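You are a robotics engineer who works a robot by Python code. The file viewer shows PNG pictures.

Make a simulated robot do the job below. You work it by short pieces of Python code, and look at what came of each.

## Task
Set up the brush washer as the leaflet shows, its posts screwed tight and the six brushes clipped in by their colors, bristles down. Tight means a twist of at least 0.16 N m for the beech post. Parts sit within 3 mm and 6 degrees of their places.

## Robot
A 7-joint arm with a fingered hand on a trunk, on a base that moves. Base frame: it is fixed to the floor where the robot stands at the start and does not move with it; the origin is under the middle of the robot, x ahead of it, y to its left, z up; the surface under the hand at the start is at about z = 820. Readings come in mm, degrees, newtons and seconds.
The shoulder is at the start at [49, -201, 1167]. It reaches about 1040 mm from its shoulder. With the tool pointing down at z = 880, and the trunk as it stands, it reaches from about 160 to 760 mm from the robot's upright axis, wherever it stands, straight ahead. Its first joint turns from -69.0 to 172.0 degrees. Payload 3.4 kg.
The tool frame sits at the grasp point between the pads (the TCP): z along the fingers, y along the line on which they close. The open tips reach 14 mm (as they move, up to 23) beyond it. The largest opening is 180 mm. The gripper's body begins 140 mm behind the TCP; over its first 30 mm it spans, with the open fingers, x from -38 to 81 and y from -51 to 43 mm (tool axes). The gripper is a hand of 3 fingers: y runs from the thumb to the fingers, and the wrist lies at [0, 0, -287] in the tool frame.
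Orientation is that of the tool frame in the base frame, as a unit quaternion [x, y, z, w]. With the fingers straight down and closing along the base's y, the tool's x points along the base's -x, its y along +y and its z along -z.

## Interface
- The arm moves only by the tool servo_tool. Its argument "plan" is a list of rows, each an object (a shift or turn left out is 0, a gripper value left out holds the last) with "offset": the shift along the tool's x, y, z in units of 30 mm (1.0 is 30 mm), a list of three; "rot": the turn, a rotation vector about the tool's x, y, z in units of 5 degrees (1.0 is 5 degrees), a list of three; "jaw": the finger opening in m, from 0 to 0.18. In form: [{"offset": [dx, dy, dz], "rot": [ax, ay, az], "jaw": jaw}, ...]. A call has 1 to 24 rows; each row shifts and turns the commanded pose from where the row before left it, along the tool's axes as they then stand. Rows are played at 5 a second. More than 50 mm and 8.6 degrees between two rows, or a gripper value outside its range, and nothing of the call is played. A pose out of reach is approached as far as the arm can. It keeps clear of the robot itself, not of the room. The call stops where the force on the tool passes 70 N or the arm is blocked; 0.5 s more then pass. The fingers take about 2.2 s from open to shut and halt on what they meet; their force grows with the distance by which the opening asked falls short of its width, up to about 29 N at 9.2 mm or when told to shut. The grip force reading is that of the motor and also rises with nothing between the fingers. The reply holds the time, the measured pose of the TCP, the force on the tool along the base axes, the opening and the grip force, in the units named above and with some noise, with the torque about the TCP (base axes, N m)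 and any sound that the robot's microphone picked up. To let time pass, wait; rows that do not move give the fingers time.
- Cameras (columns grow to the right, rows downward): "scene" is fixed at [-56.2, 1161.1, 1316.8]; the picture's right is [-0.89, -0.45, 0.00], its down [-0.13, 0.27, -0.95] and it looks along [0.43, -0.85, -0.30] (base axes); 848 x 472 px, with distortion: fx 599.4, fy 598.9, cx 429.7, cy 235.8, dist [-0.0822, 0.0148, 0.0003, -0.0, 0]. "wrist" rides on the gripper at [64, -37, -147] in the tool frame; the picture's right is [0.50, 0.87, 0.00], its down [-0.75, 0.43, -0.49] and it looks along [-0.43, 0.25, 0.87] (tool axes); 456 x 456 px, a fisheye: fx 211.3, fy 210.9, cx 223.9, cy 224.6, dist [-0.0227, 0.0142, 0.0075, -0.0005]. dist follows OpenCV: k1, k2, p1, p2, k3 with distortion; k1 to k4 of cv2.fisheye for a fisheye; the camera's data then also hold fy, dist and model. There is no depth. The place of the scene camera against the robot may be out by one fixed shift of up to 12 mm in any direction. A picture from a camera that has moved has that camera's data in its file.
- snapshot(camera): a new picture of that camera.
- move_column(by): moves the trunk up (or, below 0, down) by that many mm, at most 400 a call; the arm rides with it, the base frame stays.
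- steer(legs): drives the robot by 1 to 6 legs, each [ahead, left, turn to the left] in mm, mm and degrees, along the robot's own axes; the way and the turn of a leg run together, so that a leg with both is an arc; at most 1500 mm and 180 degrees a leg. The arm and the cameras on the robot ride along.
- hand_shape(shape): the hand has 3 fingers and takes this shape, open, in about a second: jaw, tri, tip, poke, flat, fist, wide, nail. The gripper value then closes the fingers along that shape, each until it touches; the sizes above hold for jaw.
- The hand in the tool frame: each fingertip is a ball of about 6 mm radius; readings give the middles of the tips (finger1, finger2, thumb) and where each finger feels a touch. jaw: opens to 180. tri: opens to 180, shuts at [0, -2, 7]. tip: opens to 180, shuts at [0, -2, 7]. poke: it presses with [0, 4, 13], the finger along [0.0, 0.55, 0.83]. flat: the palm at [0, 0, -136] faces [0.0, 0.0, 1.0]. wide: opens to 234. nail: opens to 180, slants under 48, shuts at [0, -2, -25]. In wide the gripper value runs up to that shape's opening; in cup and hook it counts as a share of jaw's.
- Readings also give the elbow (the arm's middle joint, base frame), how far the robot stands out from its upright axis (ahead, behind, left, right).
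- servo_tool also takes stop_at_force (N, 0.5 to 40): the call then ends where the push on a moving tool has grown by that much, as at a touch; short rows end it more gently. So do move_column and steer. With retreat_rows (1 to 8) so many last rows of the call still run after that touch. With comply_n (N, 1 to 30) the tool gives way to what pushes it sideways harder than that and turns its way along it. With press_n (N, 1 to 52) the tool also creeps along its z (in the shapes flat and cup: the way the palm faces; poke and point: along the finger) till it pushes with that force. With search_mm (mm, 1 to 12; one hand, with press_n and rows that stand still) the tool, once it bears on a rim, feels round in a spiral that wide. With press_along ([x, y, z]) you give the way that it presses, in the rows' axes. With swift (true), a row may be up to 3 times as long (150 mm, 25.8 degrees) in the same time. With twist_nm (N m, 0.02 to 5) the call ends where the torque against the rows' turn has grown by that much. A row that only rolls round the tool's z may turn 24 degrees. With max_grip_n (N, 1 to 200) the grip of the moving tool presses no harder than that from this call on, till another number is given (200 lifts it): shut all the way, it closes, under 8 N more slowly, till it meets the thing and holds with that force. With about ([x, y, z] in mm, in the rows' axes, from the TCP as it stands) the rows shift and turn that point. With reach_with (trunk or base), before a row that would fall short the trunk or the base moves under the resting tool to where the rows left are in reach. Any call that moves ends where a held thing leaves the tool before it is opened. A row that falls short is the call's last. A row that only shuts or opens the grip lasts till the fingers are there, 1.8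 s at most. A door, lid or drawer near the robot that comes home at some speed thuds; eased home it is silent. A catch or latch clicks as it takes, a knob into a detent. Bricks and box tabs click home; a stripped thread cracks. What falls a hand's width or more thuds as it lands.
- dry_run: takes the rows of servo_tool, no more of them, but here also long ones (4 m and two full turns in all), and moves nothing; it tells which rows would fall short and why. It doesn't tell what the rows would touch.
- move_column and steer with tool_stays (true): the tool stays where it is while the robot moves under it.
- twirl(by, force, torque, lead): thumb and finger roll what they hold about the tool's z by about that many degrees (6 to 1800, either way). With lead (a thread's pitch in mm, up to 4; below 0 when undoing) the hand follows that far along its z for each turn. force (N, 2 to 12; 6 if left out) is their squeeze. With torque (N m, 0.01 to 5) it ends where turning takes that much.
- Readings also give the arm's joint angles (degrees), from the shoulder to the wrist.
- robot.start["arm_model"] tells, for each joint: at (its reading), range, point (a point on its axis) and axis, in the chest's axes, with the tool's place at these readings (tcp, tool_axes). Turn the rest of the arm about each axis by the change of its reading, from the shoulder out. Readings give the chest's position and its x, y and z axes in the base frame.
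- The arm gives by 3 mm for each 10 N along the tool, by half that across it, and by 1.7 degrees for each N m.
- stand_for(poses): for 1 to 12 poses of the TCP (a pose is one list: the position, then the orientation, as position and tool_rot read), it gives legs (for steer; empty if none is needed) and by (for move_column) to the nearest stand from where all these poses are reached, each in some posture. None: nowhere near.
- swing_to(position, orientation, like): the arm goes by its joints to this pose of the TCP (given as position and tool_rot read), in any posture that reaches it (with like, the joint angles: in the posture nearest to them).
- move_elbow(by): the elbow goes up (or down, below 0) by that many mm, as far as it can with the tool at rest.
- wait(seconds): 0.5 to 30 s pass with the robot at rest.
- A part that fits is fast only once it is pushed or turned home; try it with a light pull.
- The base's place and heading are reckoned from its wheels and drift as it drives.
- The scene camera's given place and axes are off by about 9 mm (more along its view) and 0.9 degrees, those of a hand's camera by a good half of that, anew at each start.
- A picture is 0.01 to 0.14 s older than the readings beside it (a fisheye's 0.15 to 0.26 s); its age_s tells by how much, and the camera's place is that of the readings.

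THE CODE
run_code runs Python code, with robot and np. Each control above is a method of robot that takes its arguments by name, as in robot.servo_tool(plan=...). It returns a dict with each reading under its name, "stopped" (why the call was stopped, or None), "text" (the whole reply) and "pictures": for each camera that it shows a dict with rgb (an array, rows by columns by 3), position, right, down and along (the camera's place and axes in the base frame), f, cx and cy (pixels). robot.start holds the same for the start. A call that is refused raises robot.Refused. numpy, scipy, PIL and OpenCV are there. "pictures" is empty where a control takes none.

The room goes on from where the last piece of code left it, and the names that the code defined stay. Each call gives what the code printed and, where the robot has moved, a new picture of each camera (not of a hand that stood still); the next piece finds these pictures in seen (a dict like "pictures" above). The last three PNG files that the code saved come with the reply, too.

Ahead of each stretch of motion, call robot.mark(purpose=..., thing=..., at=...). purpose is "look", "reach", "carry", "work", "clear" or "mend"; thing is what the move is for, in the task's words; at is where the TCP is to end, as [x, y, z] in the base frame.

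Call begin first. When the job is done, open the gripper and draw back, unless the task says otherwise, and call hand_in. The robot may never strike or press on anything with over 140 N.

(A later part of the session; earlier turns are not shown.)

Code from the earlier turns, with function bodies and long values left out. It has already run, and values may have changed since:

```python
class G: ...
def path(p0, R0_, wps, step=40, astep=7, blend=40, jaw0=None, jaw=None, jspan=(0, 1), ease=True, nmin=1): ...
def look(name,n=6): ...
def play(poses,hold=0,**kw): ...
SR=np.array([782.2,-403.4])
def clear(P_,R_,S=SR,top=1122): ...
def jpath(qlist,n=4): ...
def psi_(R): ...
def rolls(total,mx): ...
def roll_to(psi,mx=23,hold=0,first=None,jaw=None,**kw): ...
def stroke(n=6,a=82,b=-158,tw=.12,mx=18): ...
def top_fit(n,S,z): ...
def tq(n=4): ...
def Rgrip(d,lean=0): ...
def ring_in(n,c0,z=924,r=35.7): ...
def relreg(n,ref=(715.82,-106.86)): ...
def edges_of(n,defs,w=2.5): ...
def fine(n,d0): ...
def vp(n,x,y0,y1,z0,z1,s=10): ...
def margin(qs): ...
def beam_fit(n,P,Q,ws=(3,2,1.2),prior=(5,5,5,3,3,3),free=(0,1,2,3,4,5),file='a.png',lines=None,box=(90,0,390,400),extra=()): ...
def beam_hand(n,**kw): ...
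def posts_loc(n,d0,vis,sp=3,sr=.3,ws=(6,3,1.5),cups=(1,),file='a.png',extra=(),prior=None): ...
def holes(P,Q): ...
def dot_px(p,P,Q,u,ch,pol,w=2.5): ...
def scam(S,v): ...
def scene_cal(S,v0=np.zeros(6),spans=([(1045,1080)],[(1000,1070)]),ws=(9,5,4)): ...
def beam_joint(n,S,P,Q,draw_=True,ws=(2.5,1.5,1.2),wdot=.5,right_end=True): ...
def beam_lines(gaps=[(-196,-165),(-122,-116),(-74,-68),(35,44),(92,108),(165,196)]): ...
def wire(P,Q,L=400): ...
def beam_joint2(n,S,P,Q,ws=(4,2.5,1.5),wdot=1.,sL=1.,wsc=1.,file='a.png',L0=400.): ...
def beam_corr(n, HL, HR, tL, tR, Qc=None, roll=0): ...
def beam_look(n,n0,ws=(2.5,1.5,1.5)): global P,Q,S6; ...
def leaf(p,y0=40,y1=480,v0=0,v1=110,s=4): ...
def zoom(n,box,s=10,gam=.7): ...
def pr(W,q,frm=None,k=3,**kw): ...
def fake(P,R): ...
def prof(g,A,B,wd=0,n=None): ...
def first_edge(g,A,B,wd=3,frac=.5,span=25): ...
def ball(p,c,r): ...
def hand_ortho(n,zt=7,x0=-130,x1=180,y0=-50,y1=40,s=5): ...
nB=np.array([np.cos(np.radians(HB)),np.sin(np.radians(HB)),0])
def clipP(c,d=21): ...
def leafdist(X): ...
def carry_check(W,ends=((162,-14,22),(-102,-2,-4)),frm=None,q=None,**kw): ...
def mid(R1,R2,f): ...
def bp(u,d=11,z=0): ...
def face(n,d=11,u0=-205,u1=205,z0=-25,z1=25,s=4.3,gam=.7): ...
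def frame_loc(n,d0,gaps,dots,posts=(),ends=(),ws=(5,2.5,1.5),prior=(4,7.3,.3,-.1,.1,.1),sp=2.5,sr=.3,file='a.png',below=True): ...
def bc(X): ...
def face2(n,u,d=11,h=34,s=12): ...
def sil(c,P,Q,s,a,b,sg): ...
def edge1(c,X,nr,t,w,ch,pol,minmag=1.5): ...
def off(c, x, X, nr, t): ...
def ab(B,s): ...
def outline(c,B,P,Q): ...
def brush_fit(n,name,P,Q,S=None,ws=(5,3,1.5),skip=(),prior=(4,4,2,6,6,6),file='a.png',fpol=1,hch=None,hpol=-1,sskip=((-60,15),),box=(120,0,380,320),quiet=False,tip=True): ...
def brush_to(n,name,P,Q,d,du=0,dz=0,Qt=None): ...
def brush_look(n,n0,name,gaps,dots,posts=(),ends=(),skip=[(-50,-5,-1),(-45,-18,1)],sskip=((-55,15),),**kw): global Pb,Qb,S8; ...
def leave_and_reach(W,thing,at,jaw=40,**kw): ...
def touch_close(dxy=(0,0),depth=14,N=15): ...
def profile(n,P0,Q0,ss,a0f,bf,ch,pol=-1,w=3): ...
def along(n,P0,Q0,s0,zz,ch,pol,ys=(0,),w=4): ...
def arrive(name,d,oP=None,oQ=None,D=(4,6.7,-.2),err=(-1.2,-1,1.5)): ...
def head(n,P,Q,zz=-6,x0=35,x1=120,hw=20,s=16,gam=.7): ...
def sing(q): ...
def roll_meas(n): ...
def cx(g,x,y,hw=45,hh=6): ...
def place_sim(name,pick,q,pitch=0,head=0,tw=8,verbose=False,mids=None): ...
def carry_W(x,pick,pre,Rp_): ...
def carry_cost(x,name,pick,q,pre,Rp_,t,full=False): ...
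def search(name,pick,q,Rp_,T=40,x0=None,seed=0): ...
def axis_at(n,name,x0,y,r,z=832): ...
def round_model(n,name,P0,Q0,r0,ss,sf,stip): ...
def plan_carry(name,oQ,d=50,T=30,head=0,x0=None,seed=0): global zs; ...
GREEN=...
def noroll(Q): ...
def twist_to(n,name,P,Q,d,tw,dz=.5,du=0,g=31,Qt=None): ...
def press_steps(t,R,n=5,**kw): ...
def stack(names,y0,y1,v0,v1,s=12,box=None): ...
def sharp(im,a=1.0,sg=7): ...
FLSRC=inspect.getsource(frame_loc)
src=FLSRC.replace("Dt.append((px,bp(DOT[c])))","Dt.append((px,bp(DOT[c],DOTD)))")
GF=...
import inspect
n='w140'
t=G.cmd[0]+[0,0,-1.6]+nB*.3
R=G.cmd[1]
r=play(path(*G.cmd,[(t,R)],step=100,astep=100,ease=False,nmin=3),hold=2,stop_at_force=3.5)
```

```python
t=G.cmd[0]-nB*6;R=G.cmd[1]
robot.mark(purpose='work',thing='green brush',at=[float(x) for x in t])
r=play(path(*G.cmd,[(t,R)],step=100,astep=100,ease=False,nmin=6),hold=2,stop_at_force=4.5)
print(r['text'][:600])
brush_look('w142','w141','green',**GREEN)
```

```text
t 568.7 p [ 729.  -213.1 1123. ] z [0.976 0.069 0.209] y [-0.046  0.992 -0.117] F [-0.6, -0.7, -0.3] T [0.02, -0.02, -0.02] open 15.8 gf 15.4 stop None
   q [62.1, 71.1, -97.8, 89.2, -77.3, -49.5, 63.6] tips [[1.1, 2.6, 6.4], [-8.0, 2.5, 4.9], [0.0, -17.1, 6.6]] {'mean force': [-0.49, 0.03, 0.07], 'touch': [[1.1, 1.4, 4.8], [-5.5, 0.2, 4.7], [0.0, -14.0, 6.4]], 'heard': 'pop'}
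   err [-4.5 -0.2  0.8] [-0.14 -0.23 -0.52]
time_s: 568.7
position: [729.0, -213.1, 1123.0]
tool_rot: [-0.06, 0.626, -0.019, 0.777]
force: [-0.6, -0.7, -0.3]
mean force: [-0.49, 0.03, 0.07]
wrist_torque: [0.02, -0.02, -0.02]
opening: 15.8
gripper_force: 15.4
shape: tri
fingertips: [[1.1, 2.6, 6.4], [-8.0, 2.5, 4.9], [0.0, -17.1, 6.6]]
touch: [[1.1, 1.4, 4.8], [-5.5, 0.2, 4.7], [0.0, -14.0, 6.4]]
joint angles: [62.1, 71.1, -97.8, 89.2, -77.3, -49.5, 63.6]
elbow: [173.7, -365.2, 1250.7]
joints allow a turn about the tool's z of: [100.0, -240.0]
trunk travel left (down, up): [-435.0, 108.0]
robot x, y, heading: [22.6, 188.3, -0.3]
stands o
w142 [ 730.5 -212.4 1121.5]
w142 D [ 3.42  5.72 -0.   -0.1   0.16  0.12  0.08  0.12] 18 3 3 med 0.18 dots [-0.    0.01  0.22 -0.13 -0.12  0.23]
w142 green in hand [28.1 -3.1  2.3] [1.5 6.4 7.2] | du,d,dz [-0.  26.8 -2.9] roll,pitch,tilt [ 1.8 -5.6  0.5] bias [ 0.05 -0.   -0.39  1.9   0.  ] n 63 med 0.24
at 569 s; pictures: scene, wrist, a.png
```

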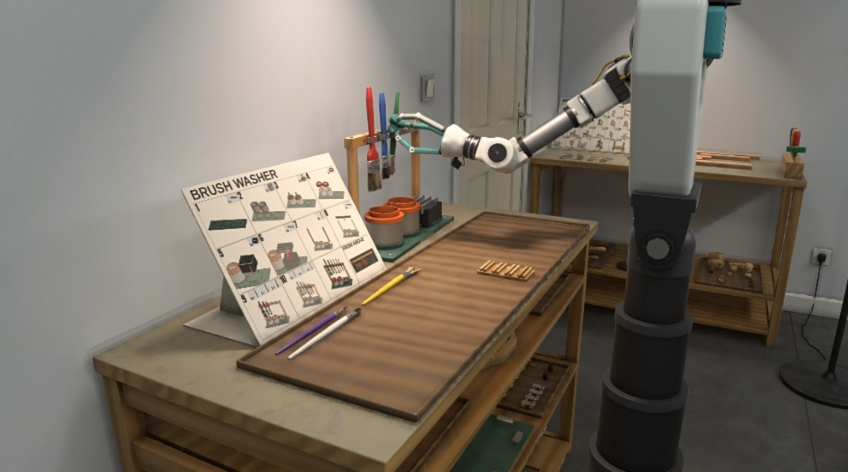

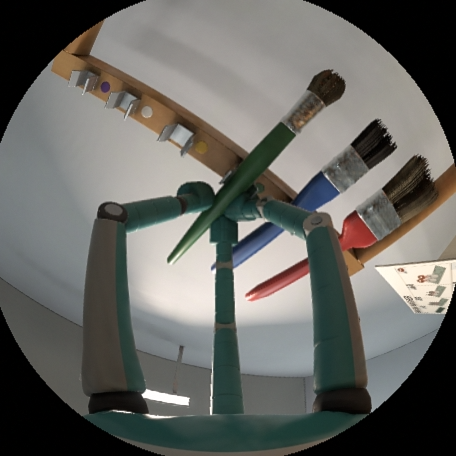

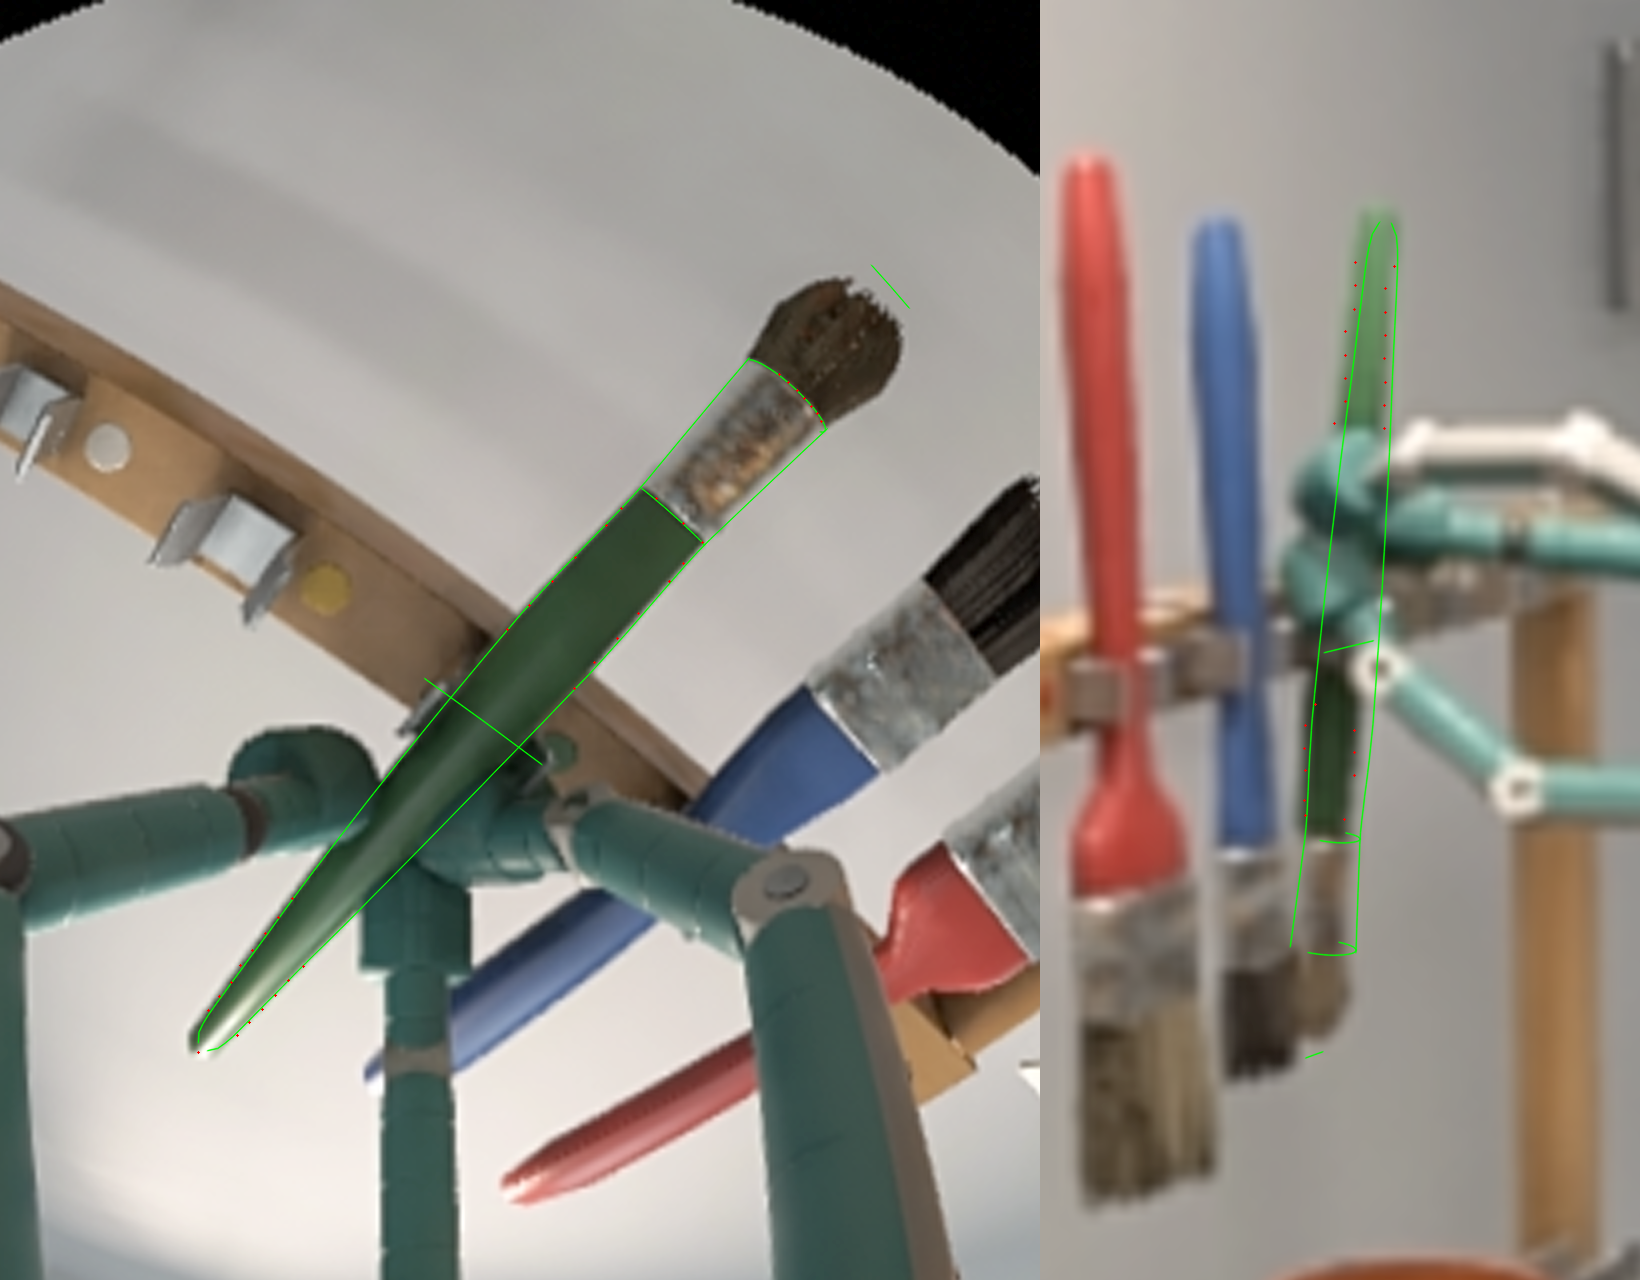

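```python
t=G.cmd[0]+nB*5.4+[0,0,.5];R=G.cmd[1]
robot.mark(purpose='mend',thing='green brush',at=[float(x) for x in t])
r=press_steps(t,R,6)
brush_look('w143','w142','green',**GREEN)
```

```text
t 570.3 p [ 731.2 -211.  1123.1] z [0.976 0.068 0.209] y [-0.044  0.992 -0.118] F [-2.0, -0.1, 1.8] T [-0.01, 0.04, -0.01] open 15.9 gf 15.6 stop stopped in row 5: the force on the tool changed by as much as was asked; the commanded pose now lies on the row's line, as far along as the tool got
   q [62.1, 70.8, -97.6, 88.9, -77.1, -49.3, 63.5] tips [[0.0, 3.0, 5.7], [-8.0, 2.5, 4.9], [0.0, -17.1, 6.6]] {'touch': [[2.7, 2.0, 5.3], [-6.3, -0.3, 4.5], [-0.4, -13.8, 5.7]]}
   err [-0.3  2.   1.1] [-0.21 -0.24 -0.61]
w143 [ 731.1 -212.3 1123.5]
w143 D [ 3.37  5.59 -0.53 -0.06  0.12  0.08  0.07  0.06] 18 2 3 med 0.13 dots [ 0.    0.01  0.06 -0.17 -0.17  0.05]
w143 green in hand [28.5 -3.4  3. ] [1.2 7.3 6.7] | du,d,dz [ 0.4 24.7 -2.5] roll,pitch,tilt [ 1.7 -4.7 -0.1] bias [ 0.04  0.   -0.54  0.85  0.  ] n 64 med 0.16
at 570 s; pictures: scene, wrist, a.png
```

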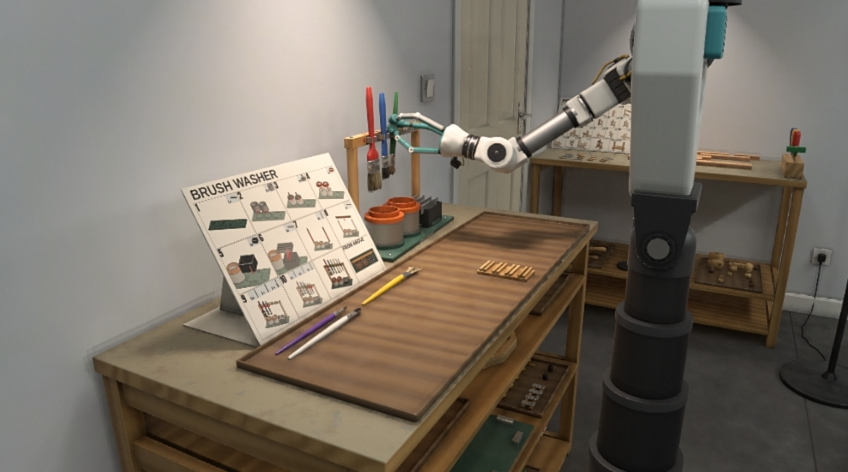

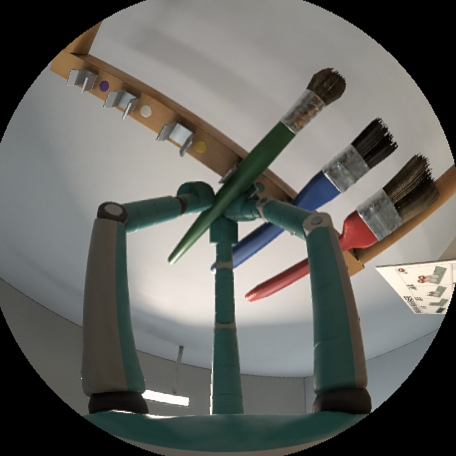

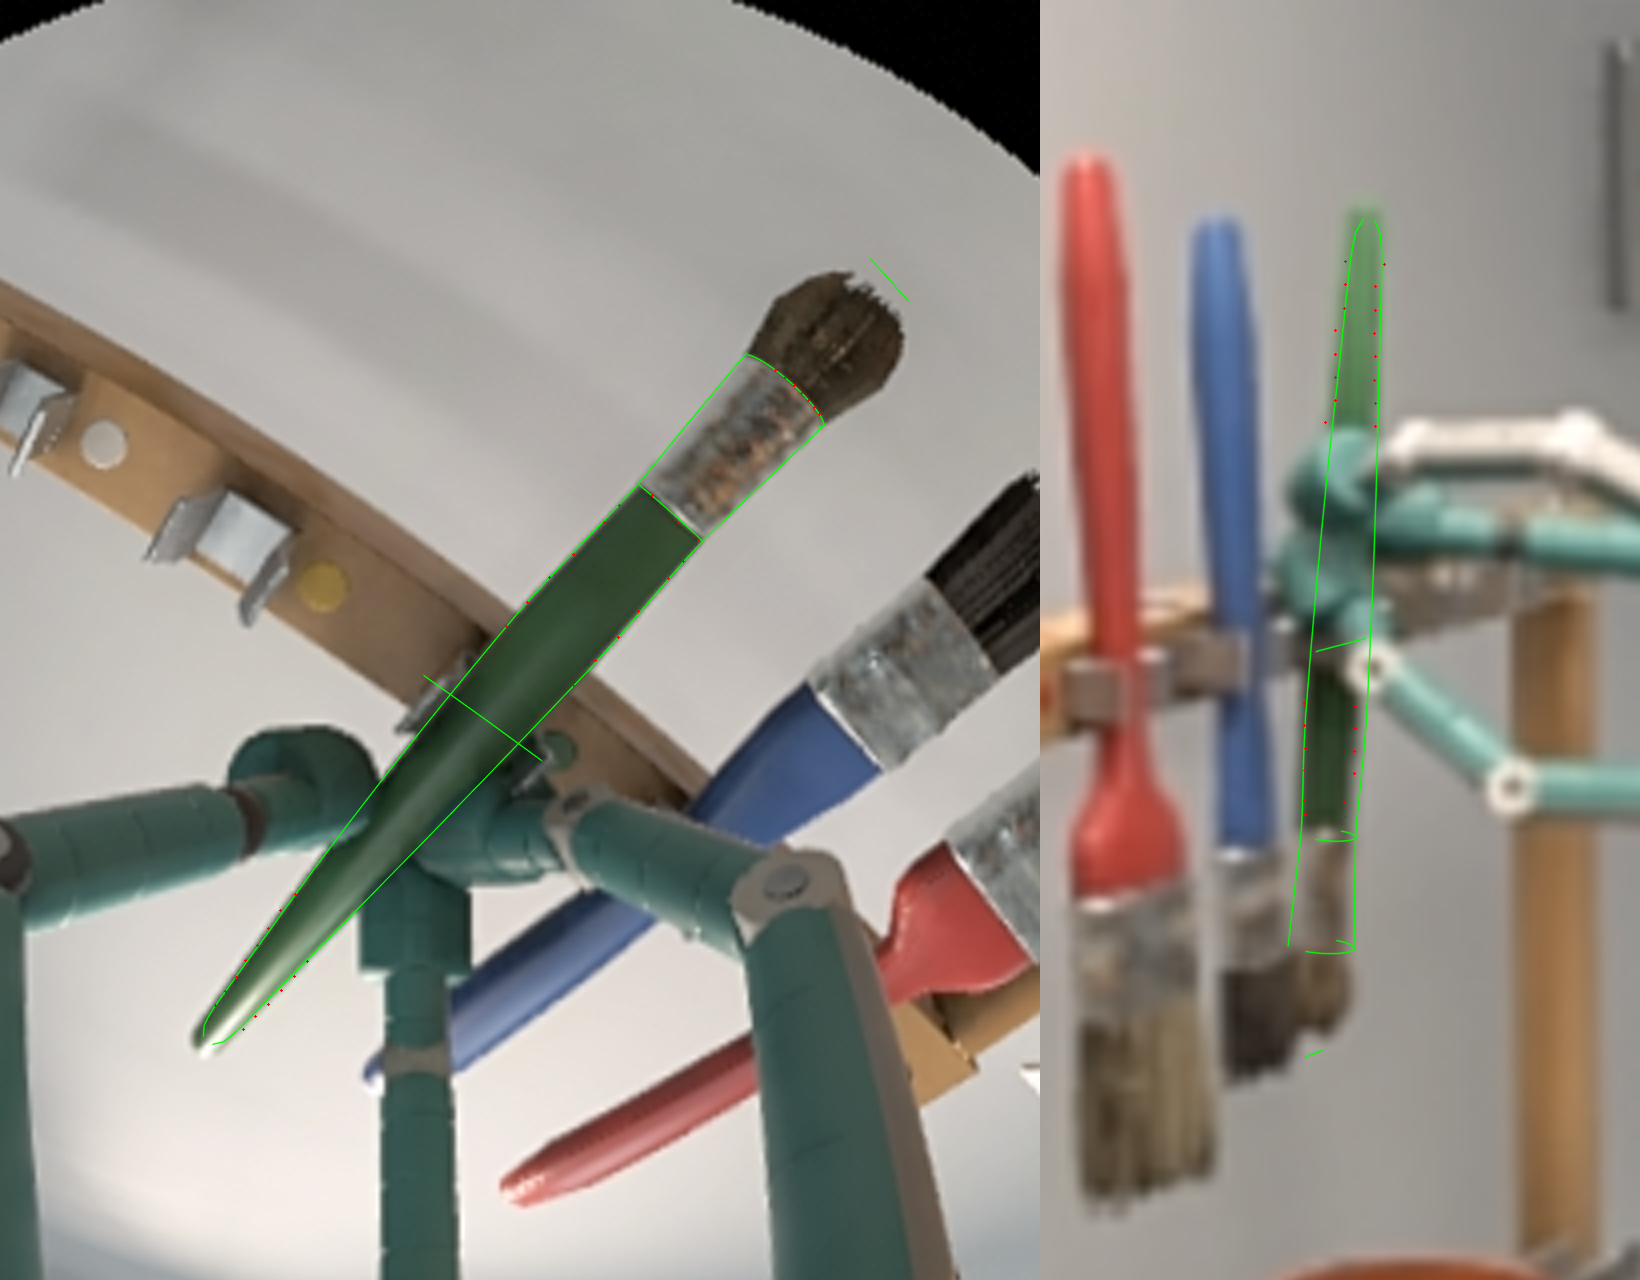

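```python
t=G.cmd[0]+nB*4.0+[0,0,.2];R=G.cmd[1]
robot.mark(purpose='mend',thing='green brush',at=[float(x) for x in t])
r=play(path(*G.cmd,[(t,R)],step=100,astep=100,ease=False,nmin=5),hold=2,stop_at_force=5)
brush_look('w144','w143','green',**GREEN)
```

```text
t 572.1 p [ 732.5 -212.9 1121.9] z [0.976 0.069 0.209] y [-0.046  0.992 -0.117] F [-1.0, 0.3, -0.6] T [0.02, 0.04, 0.0] open 16.1 gf 14.7 stop stopped in row 7: the force on the tool changed by as much as was asked; the commanded pose now lies on the row's line, as far along as the tool got
   q [62.0, 70.7, -97.4, 88.7, -77.2, -49.1, 63.6] tips [[1.1, 3.9, 6.2], [-8.0, 2.5, 4.9], [0.0, -17.1, 6.6]] {'mean force': [-7.77, 0.65, 1.28], 'touch': [[0.5, 0.9, 5.9], [-5.7, -0.9, 4.9], [-0.2, -13.5, 6.3]]}
   err [-2.9 -0.1 -0.3] [-0.14 -0.23 -0.52]
w144 [ 733.8 -212.9 1122.2]
w144 D [ 4.25  6.6  -0.44 -0.12  0.11  0.08  0.04  0.02] 17 2 3 med 0.14 dots [-0.01 -0.    0.07 -0.31 -0.26  0.08]
w144 green in hand [28.5 -3.   0.9] [ 1.1 10.2  7. ] | du,d,dz [ 0.3 23.8 -4.2] roll,pitch,tilt [ 1.7 -1.7  0.1] bias [ 0.15  0.   -0.83  1.26  0.  ] n 65 med 0.17
at 572 s; pictures: scene, wrist, a.png
```

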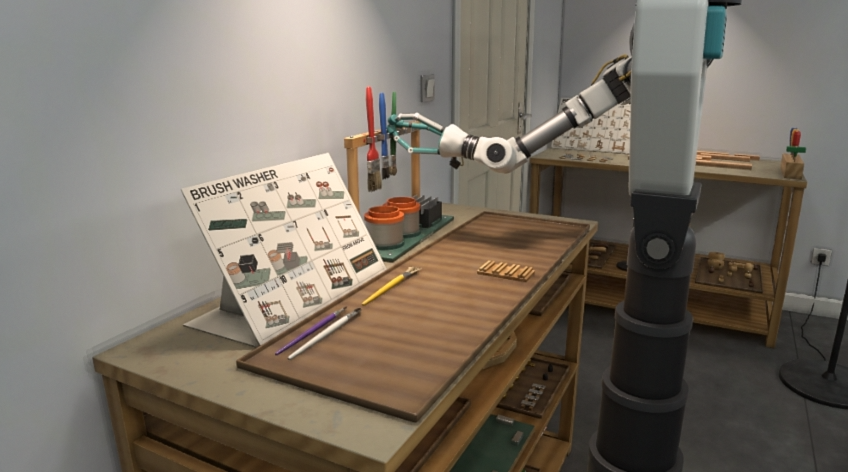

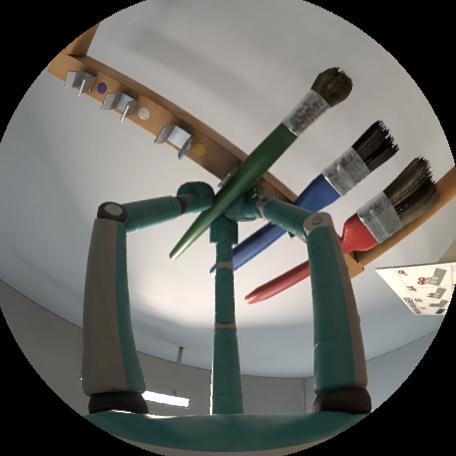

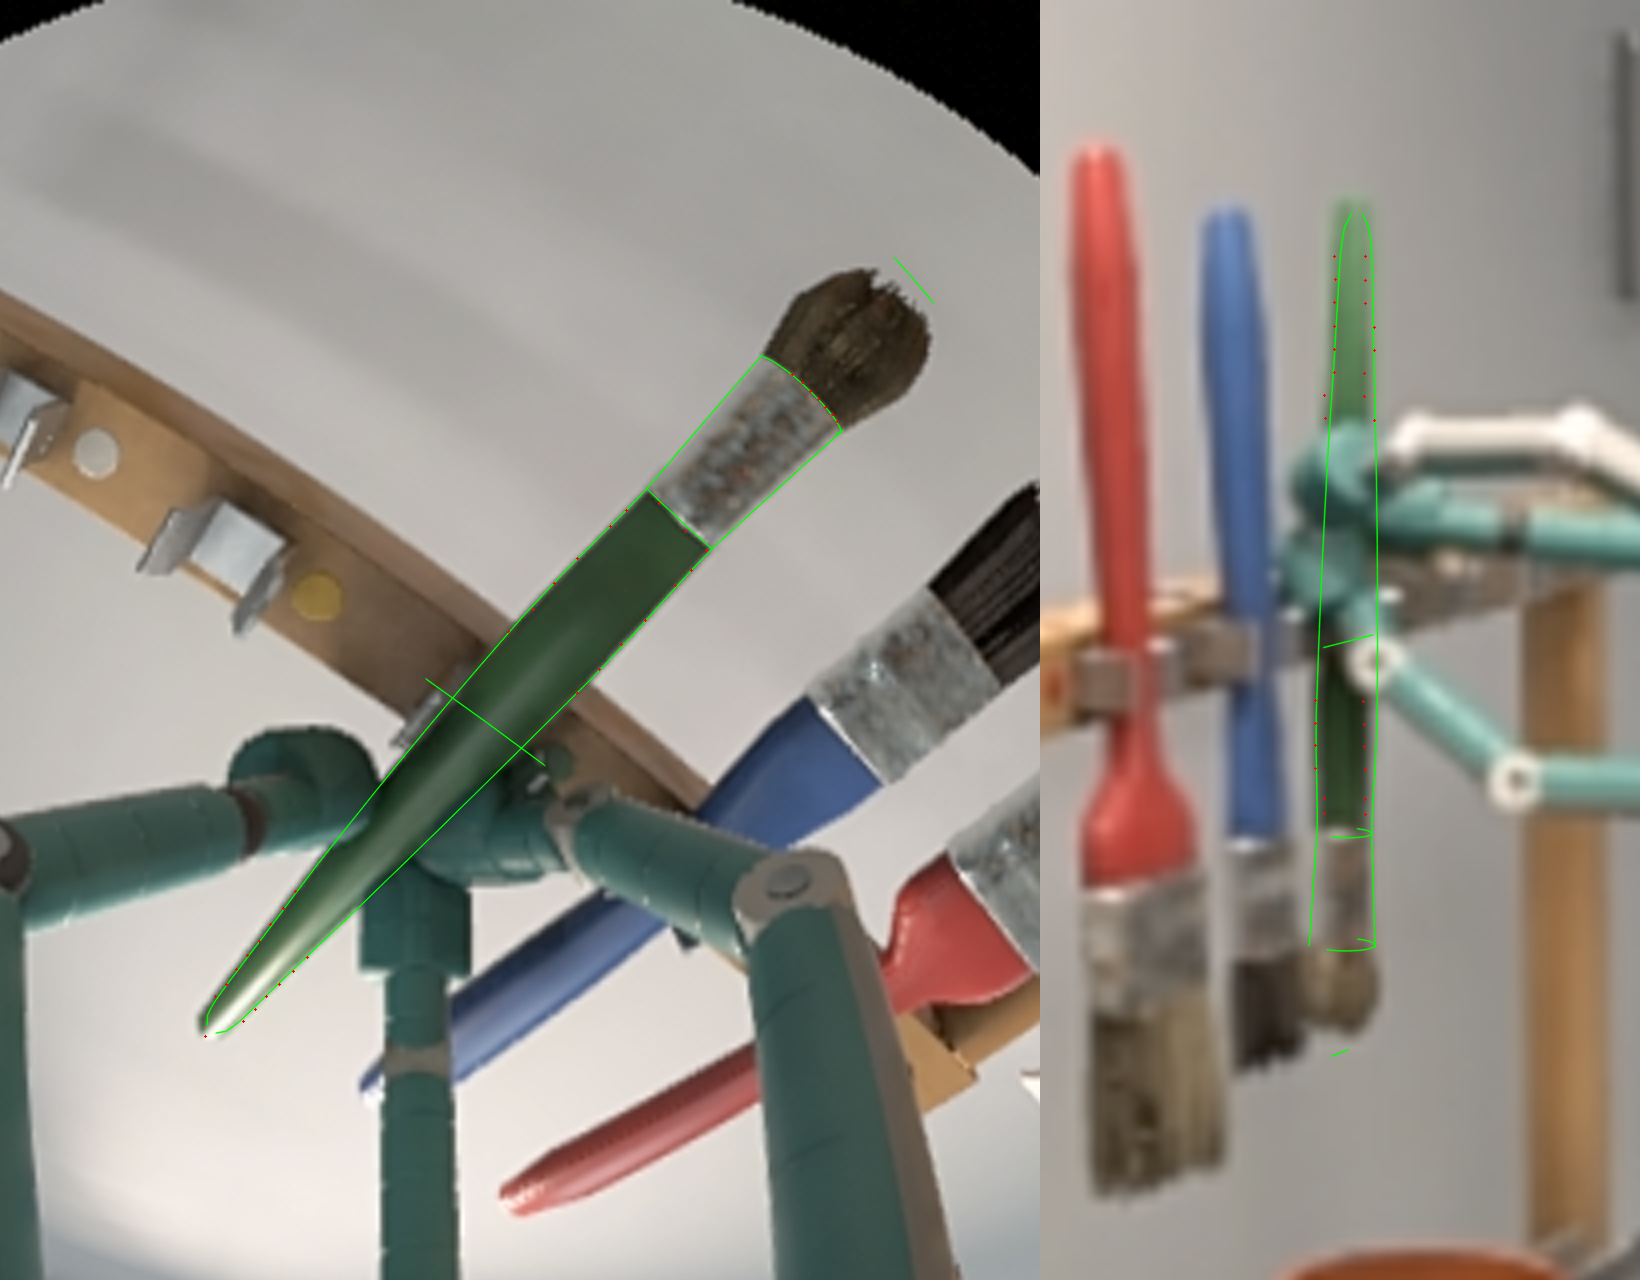

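```python
print(G.cmd[0], G.last.get('heard'))
robot.mark(purpose='mend',thing='green brush',at=[float(x) for x in G.cmd[0]+[0,0,2.5]])
for k in range(3):
    t=G.cmd[0]+nB*.35+[0,0,.85];R=G.cmd[1]
    r=play([(t,R,None)],hold=0,stop_at_force=4)
    if r.get('heard') or r['stopped']: break
brush_look('w145','w144','green',**GREEN)
```

```text
[ 735.44263161 -212.75855038 1122.15862588] None
t 573.4 p [ 732.8 -212.7 1123.5] z [0.976 0.069 0.209] y [-0.046  0.992 -0.117] F [-1.4, 0.0, -0.2] T [0.02, 0.03, 0.0] open 16.1 gf 14.9 stop None
   q [62.1, 70.9, -97.4, 88.9, -77.3, -49.1, 63.6] tips [[1.1, 3.9, 6.2], [-8.0, 2.5, 4.9], [0.0, -17.1, 6.6]] {'touch': [[-0.8, 1.3, 5.6], [-5.6, 0.0, 5.2], [0.2, -14.0, 6.5]]}
   err [-3.   0.   0.5] [-0.14 -0.23 -0.52]
t 574.0 p [ 732.4 -213.5 1124.8] z [0.976 0.069 0.209] y [-0.046  0.992 -0.117] F [-0.7, 1.7, -0.1] T [0.08, 0.05, -0.01] open 16.1 gf 15.7 stop None
   q [62.1, 71.0, -97.3, 88.9, -77.3, -49.0, 63.7] tips [[1.1, 3.9, 6.2], [-8.0, 2.5, 4.9], [0.0, -17.1, 6.6]] {'touch': [[0.2, 1.5, 6.2], [-5.8, 0.2, 5.0], [0.3, -14.3, 5.7]]}
   err [-3.7 -0.8  0.9] [-0.14 -0.23 -0.52]
t 574.6 p [ 733.5 -213.9 1125. ] z [0.976 0.069 0.209] y [-0.046  0.992 -0.117] F [-1.1, 0.3, -0.6] T [0.0, 0.06, 0.02] open 16.1 gf 14.3 stop None
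   q [62.2, 70.9, -97.2, 88.8, -77.2, -48.8, 63.6] tips [[1.1, 3.9, 6.2], [-8.0, 2.5, 4.9], [0.0, -17.1, 6.6]] {'touch': [[1.3, 0.2, 4.9], [-6.2, -0.6, 5.3], [0.0, -14.0, 6.0]]}
   err [-3.  -1.2  0.3] [-0.14 -0.23 -0.52]
w145 [ 734.5 -212.8 1125.1]
w145 D [ 1.94  6.2  -0.67 -0.06  0.09  0.02  0.07 -0.01] 16 2 3 med 0.11 dots [ 0.03 -0.01  0.33 -0.19 -0.13  0.05]
w145 green in hand [28.4 -2.8  1.1] [1.4 9.8 7.6] | du,d,dz [-0.1 25.1 -1.3] roll,pitch,tilt [ 2.  -2.2  1. ] bias [-0.07  0.   -0.37  1.87  0.  ] n 61 med 0.1
at 575 s; pictures: scene, wrist, a.png
```

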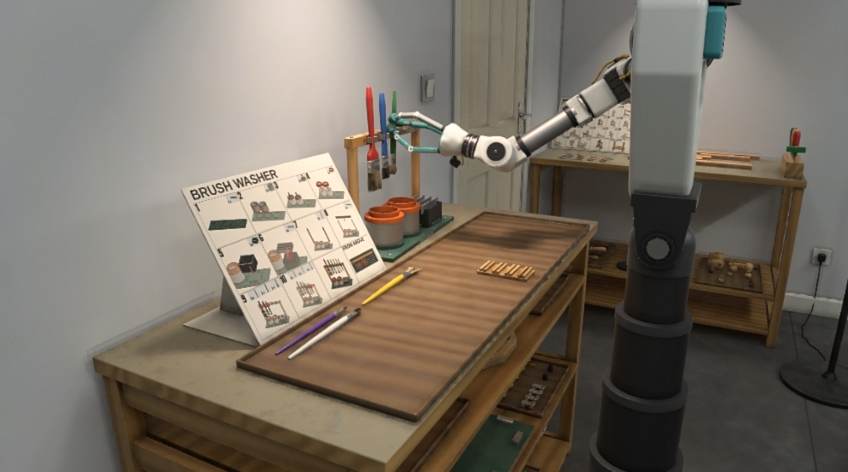

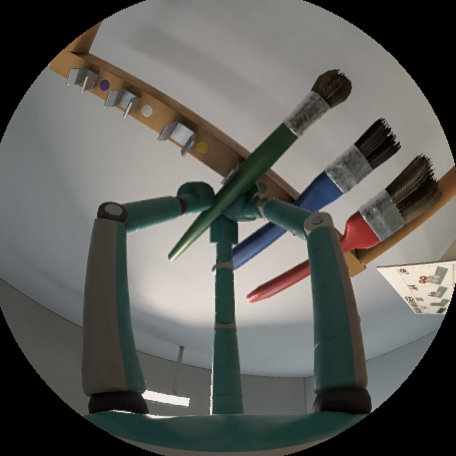

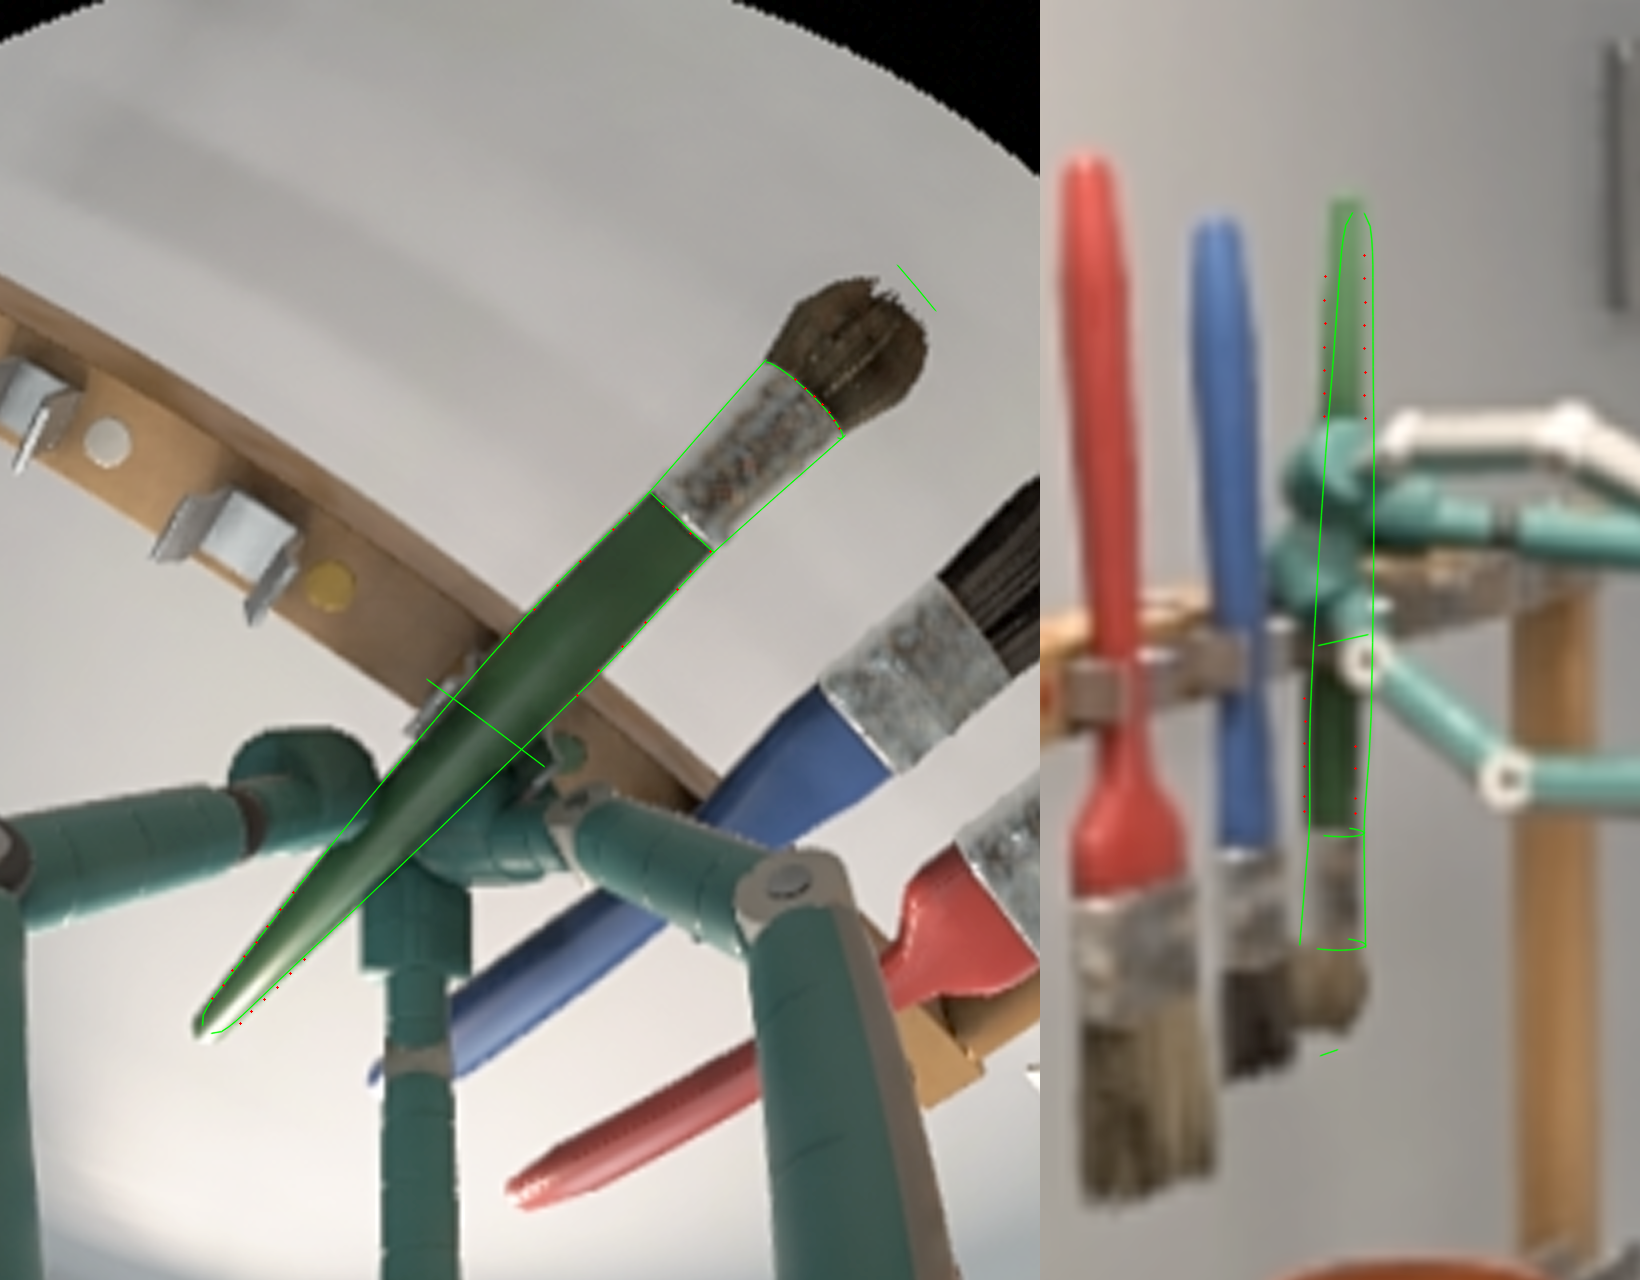

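```python
robot.mark(purpose='mend',thing='green brush',at=[float(x) for x in G.cmd[0]+nB*3])
for k in range(4):
    t=G.cmd[0]+nB*.8;R=G.cmd[1]
    r=play([(t,R,None)],hold=0,stop_at_force=4)
    if r.get('heard') or r['stopped']: break
brush_look('w146','w145','green',**GREEN)
```

```text
t 575.1 p [ 733.7 -214.1 1125.2] z [0.976 0.069 0.209] y [-0.046  0.992 -0.117] F [-2.2, 1.7, -0.3] T [0.04, 0.08, 0.0] open 16.1 gf 15.8 stop None
   q [62.2, 70.9, -97.2, 88.8, -77.2, -48.7, 63.7] tips [[1.0, 4.9, 5.4], [-8.0, 2.5, 4.9], [0.0, -17.1, 6.6]] {'touch': [[1.2, 1.9, 5.5], [-6.2, -0.2, 4.5], [0.3, -14.2, 5.7]]}
   err [-3.6 -1.5  0.5] [-0.14 -0.23 -0.52]
t 575.5 p [ 733.8 -214.  1125. ] z [0.976 0.067 0.209] y [-0.043  0.992 -0.117] F [-3.0, 1.5, 0.6] T [0.07, 0.08, 0.0] open 16.1 gf 15.6 stop None
   q [62.2, 70.8, -97.2, 88.6, -77.3, -48.8, 63.8] tips [[-1.0, 4.0, 5.1], [-8.0, 2.5, 4.9], [0.0, -17.1, 6.6]] {'touch': [[2.0, 2.2, 3.8], [-6.2, -0.3, 4.5], [0.4, -14.3, 5.5]]}
   err [-4.3 -1.4  0.3] [-0.12 -0.24 -0.68]
t 576.2 p [ 735.5 -213.7 1125. ] z [0.976 0.071 0.207] y [-0.047  0.992 -0.119] F [-2.4, 1.1, -0.3] T [0.0, 0.09, 0.01] open 16.1 gf 14.8 stop None
   q [62.2, 70.6, -97.1, 88.3, -77.2, -48.6, 63.8] tips [[1.6, 3.9, 6.8], [-8.0, 2.5, 4.9], [0.0, -17.1, 6.6]] {'touch': [[0.3, 0.5, 5.7], [-6.3, -0.3, 4.1], [-0.1, -14.1, 6.1]]}
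   err [-3.4 -1.2  0.3] [-0.22 -0.14 -0.46]
t 576.5 p [ 735.6 -213.8 1125. ] z [0.976 0.071 0.207] y [-0.047  0.992 -0.119] F [-2.2, 0.2, 0.9] T [0.03, 0.03, 0.03] open 16.1 gf 15.0 stop None
   q [62.3, 70.6, -97.1, 88.3, -77.2, -48.6, 63.8] tips [[1.6, 3.9, 6.8], [-8.0, 2.5, 4.9], [0.0, -17.1, 6.6]] {'touch': [[0.6, 0.3, 6.2], [-5.6, 0.1, 4.4], [0.5, -13.0, 5.7]]}
   err [-4.1 -1.3  0.3] [-0.22 -0.14 -0.46]
w146 [ 736.  -213.2 1125.4]
w146 D [ 3.12  6.37 -0.31 -0.06  0.11  0.01  0.13 -0.01] 14 2 3 med 0.17 dots [-0.01  0.01  0.16 -0.22 -0.09  0.13]
w146 green in hand [28.1 -2.3 -0.5] [ 1.4 14.3  7.9] | du,d,dz [ 0.3 23.9 -0.9] roll,pitch,tilt [2.2 2.3 1.2] bias [ 0.09 -0.   -0.27  1.11  0.  ] n 63 med 0.2
at 577 s; pictures: scene, wrist, a.png
```

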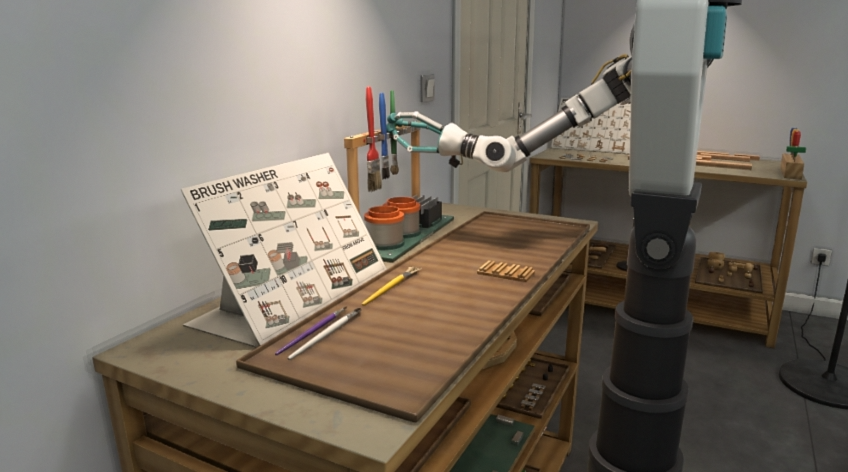

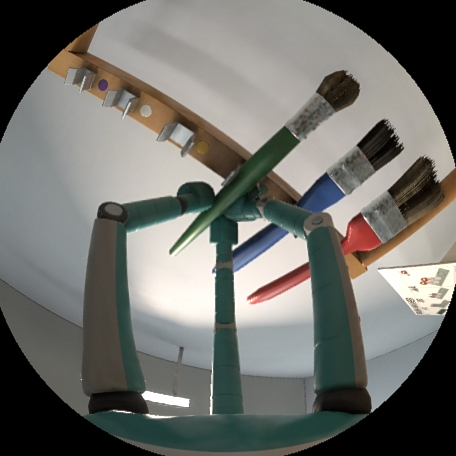

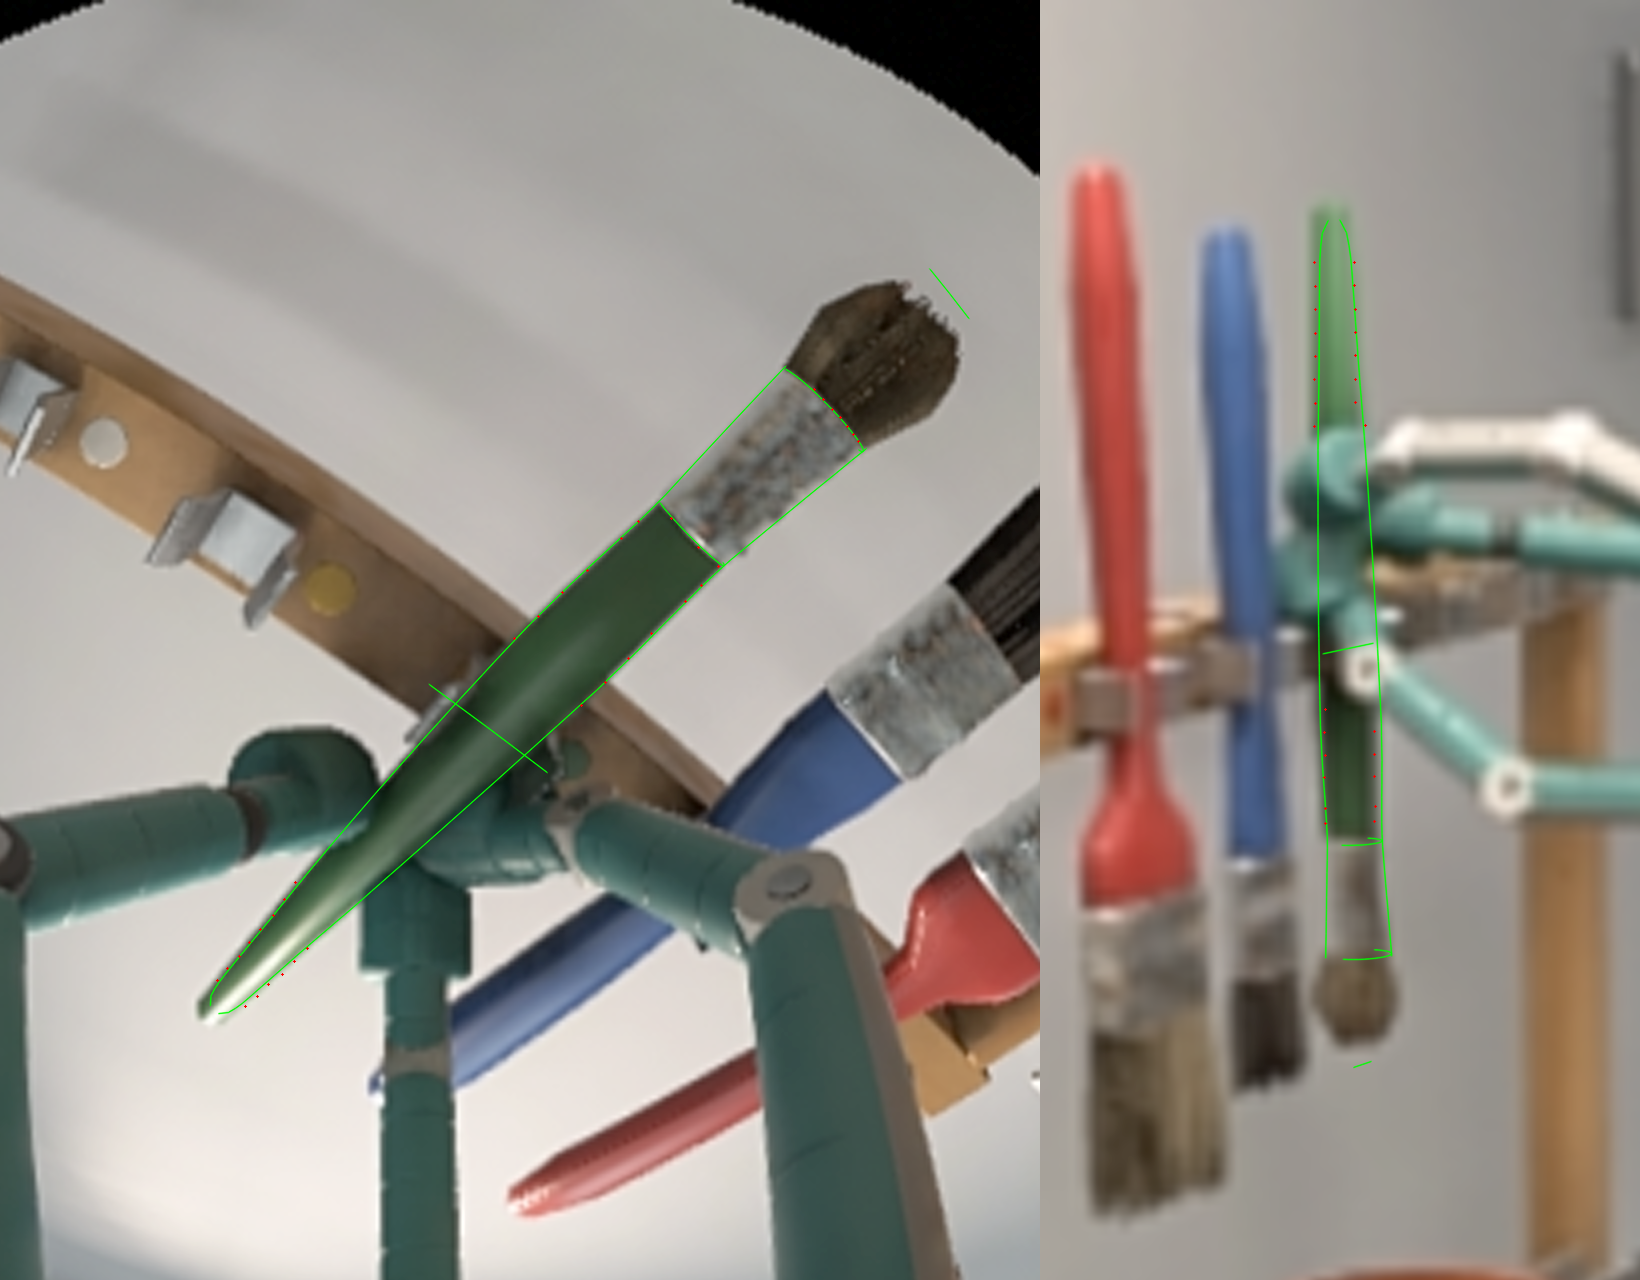

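```python
r=robot.snapshot(camera='wrist'); print(r['text'][:700])
```

```text
taken
at 577 s; pictures: none, as the robot has not moved
```

```python
t=G.cmd[0]-nB*3;R=G.cmd[1]
robot.mark(purpose='mend',thing='green brush',at=[float(x) for x in t])
r=play(path(*G.cmd,[(t,R)],step=100,astep=100,ease=False,nmin=3),hold=3,stop_at_force=5)
brush_look('w147','w146','green',**GREEN)
```

```text
t 577.9 p [ 732.9 -213.1 1124.7] z [0.976 0.069 0.207] y [-0.046  0.992 -0.117] F [-1.4, -0.5, 0.9] T [0.02, 0.03, -0.04] open 16.1 gf 14.8 stop None
   q [62.0, 70.8, -97.1, 88.8, -77.2, -48.9, 63.6] tips [[1.3, 2.8, 6.2], [-8.0, 2.5, 4.9], [0.0, -17.1, 6.6]] {'mean force': [-0.89, 0.12, 0.07], 'touch': [[0.2, 0.7, 5.8], [-5.9, 0.1, 4.4], [-0.3, -14.0, 5.8]]}
   err [-3.8 -0.4 -0. ] [-0.14 -0.14 -0.53]
w147 [ 734.3 -213.5 1123.7]
w147 D [ 3.44  6.65  0.41 -0.04  0.1   0.07  0.09 -0.  ] 15 2 3 med 0.11 dots [ 0.   -0.01  0.2  -0.22 -0.13  0.17]
w147 green in hand [28.2 -3.2  0.1] [ 1.5 10.6  6.9] | du,d,dz [-0.1 25.1 -1. ] roll,pitch,tilt [ 2.2 -1.4  0.3] bias [ 0.13 -0.   -0.64  2.45  0.  ] n 62 med 0.21
at 578 s; pictures: scene, wrist, a.png
```

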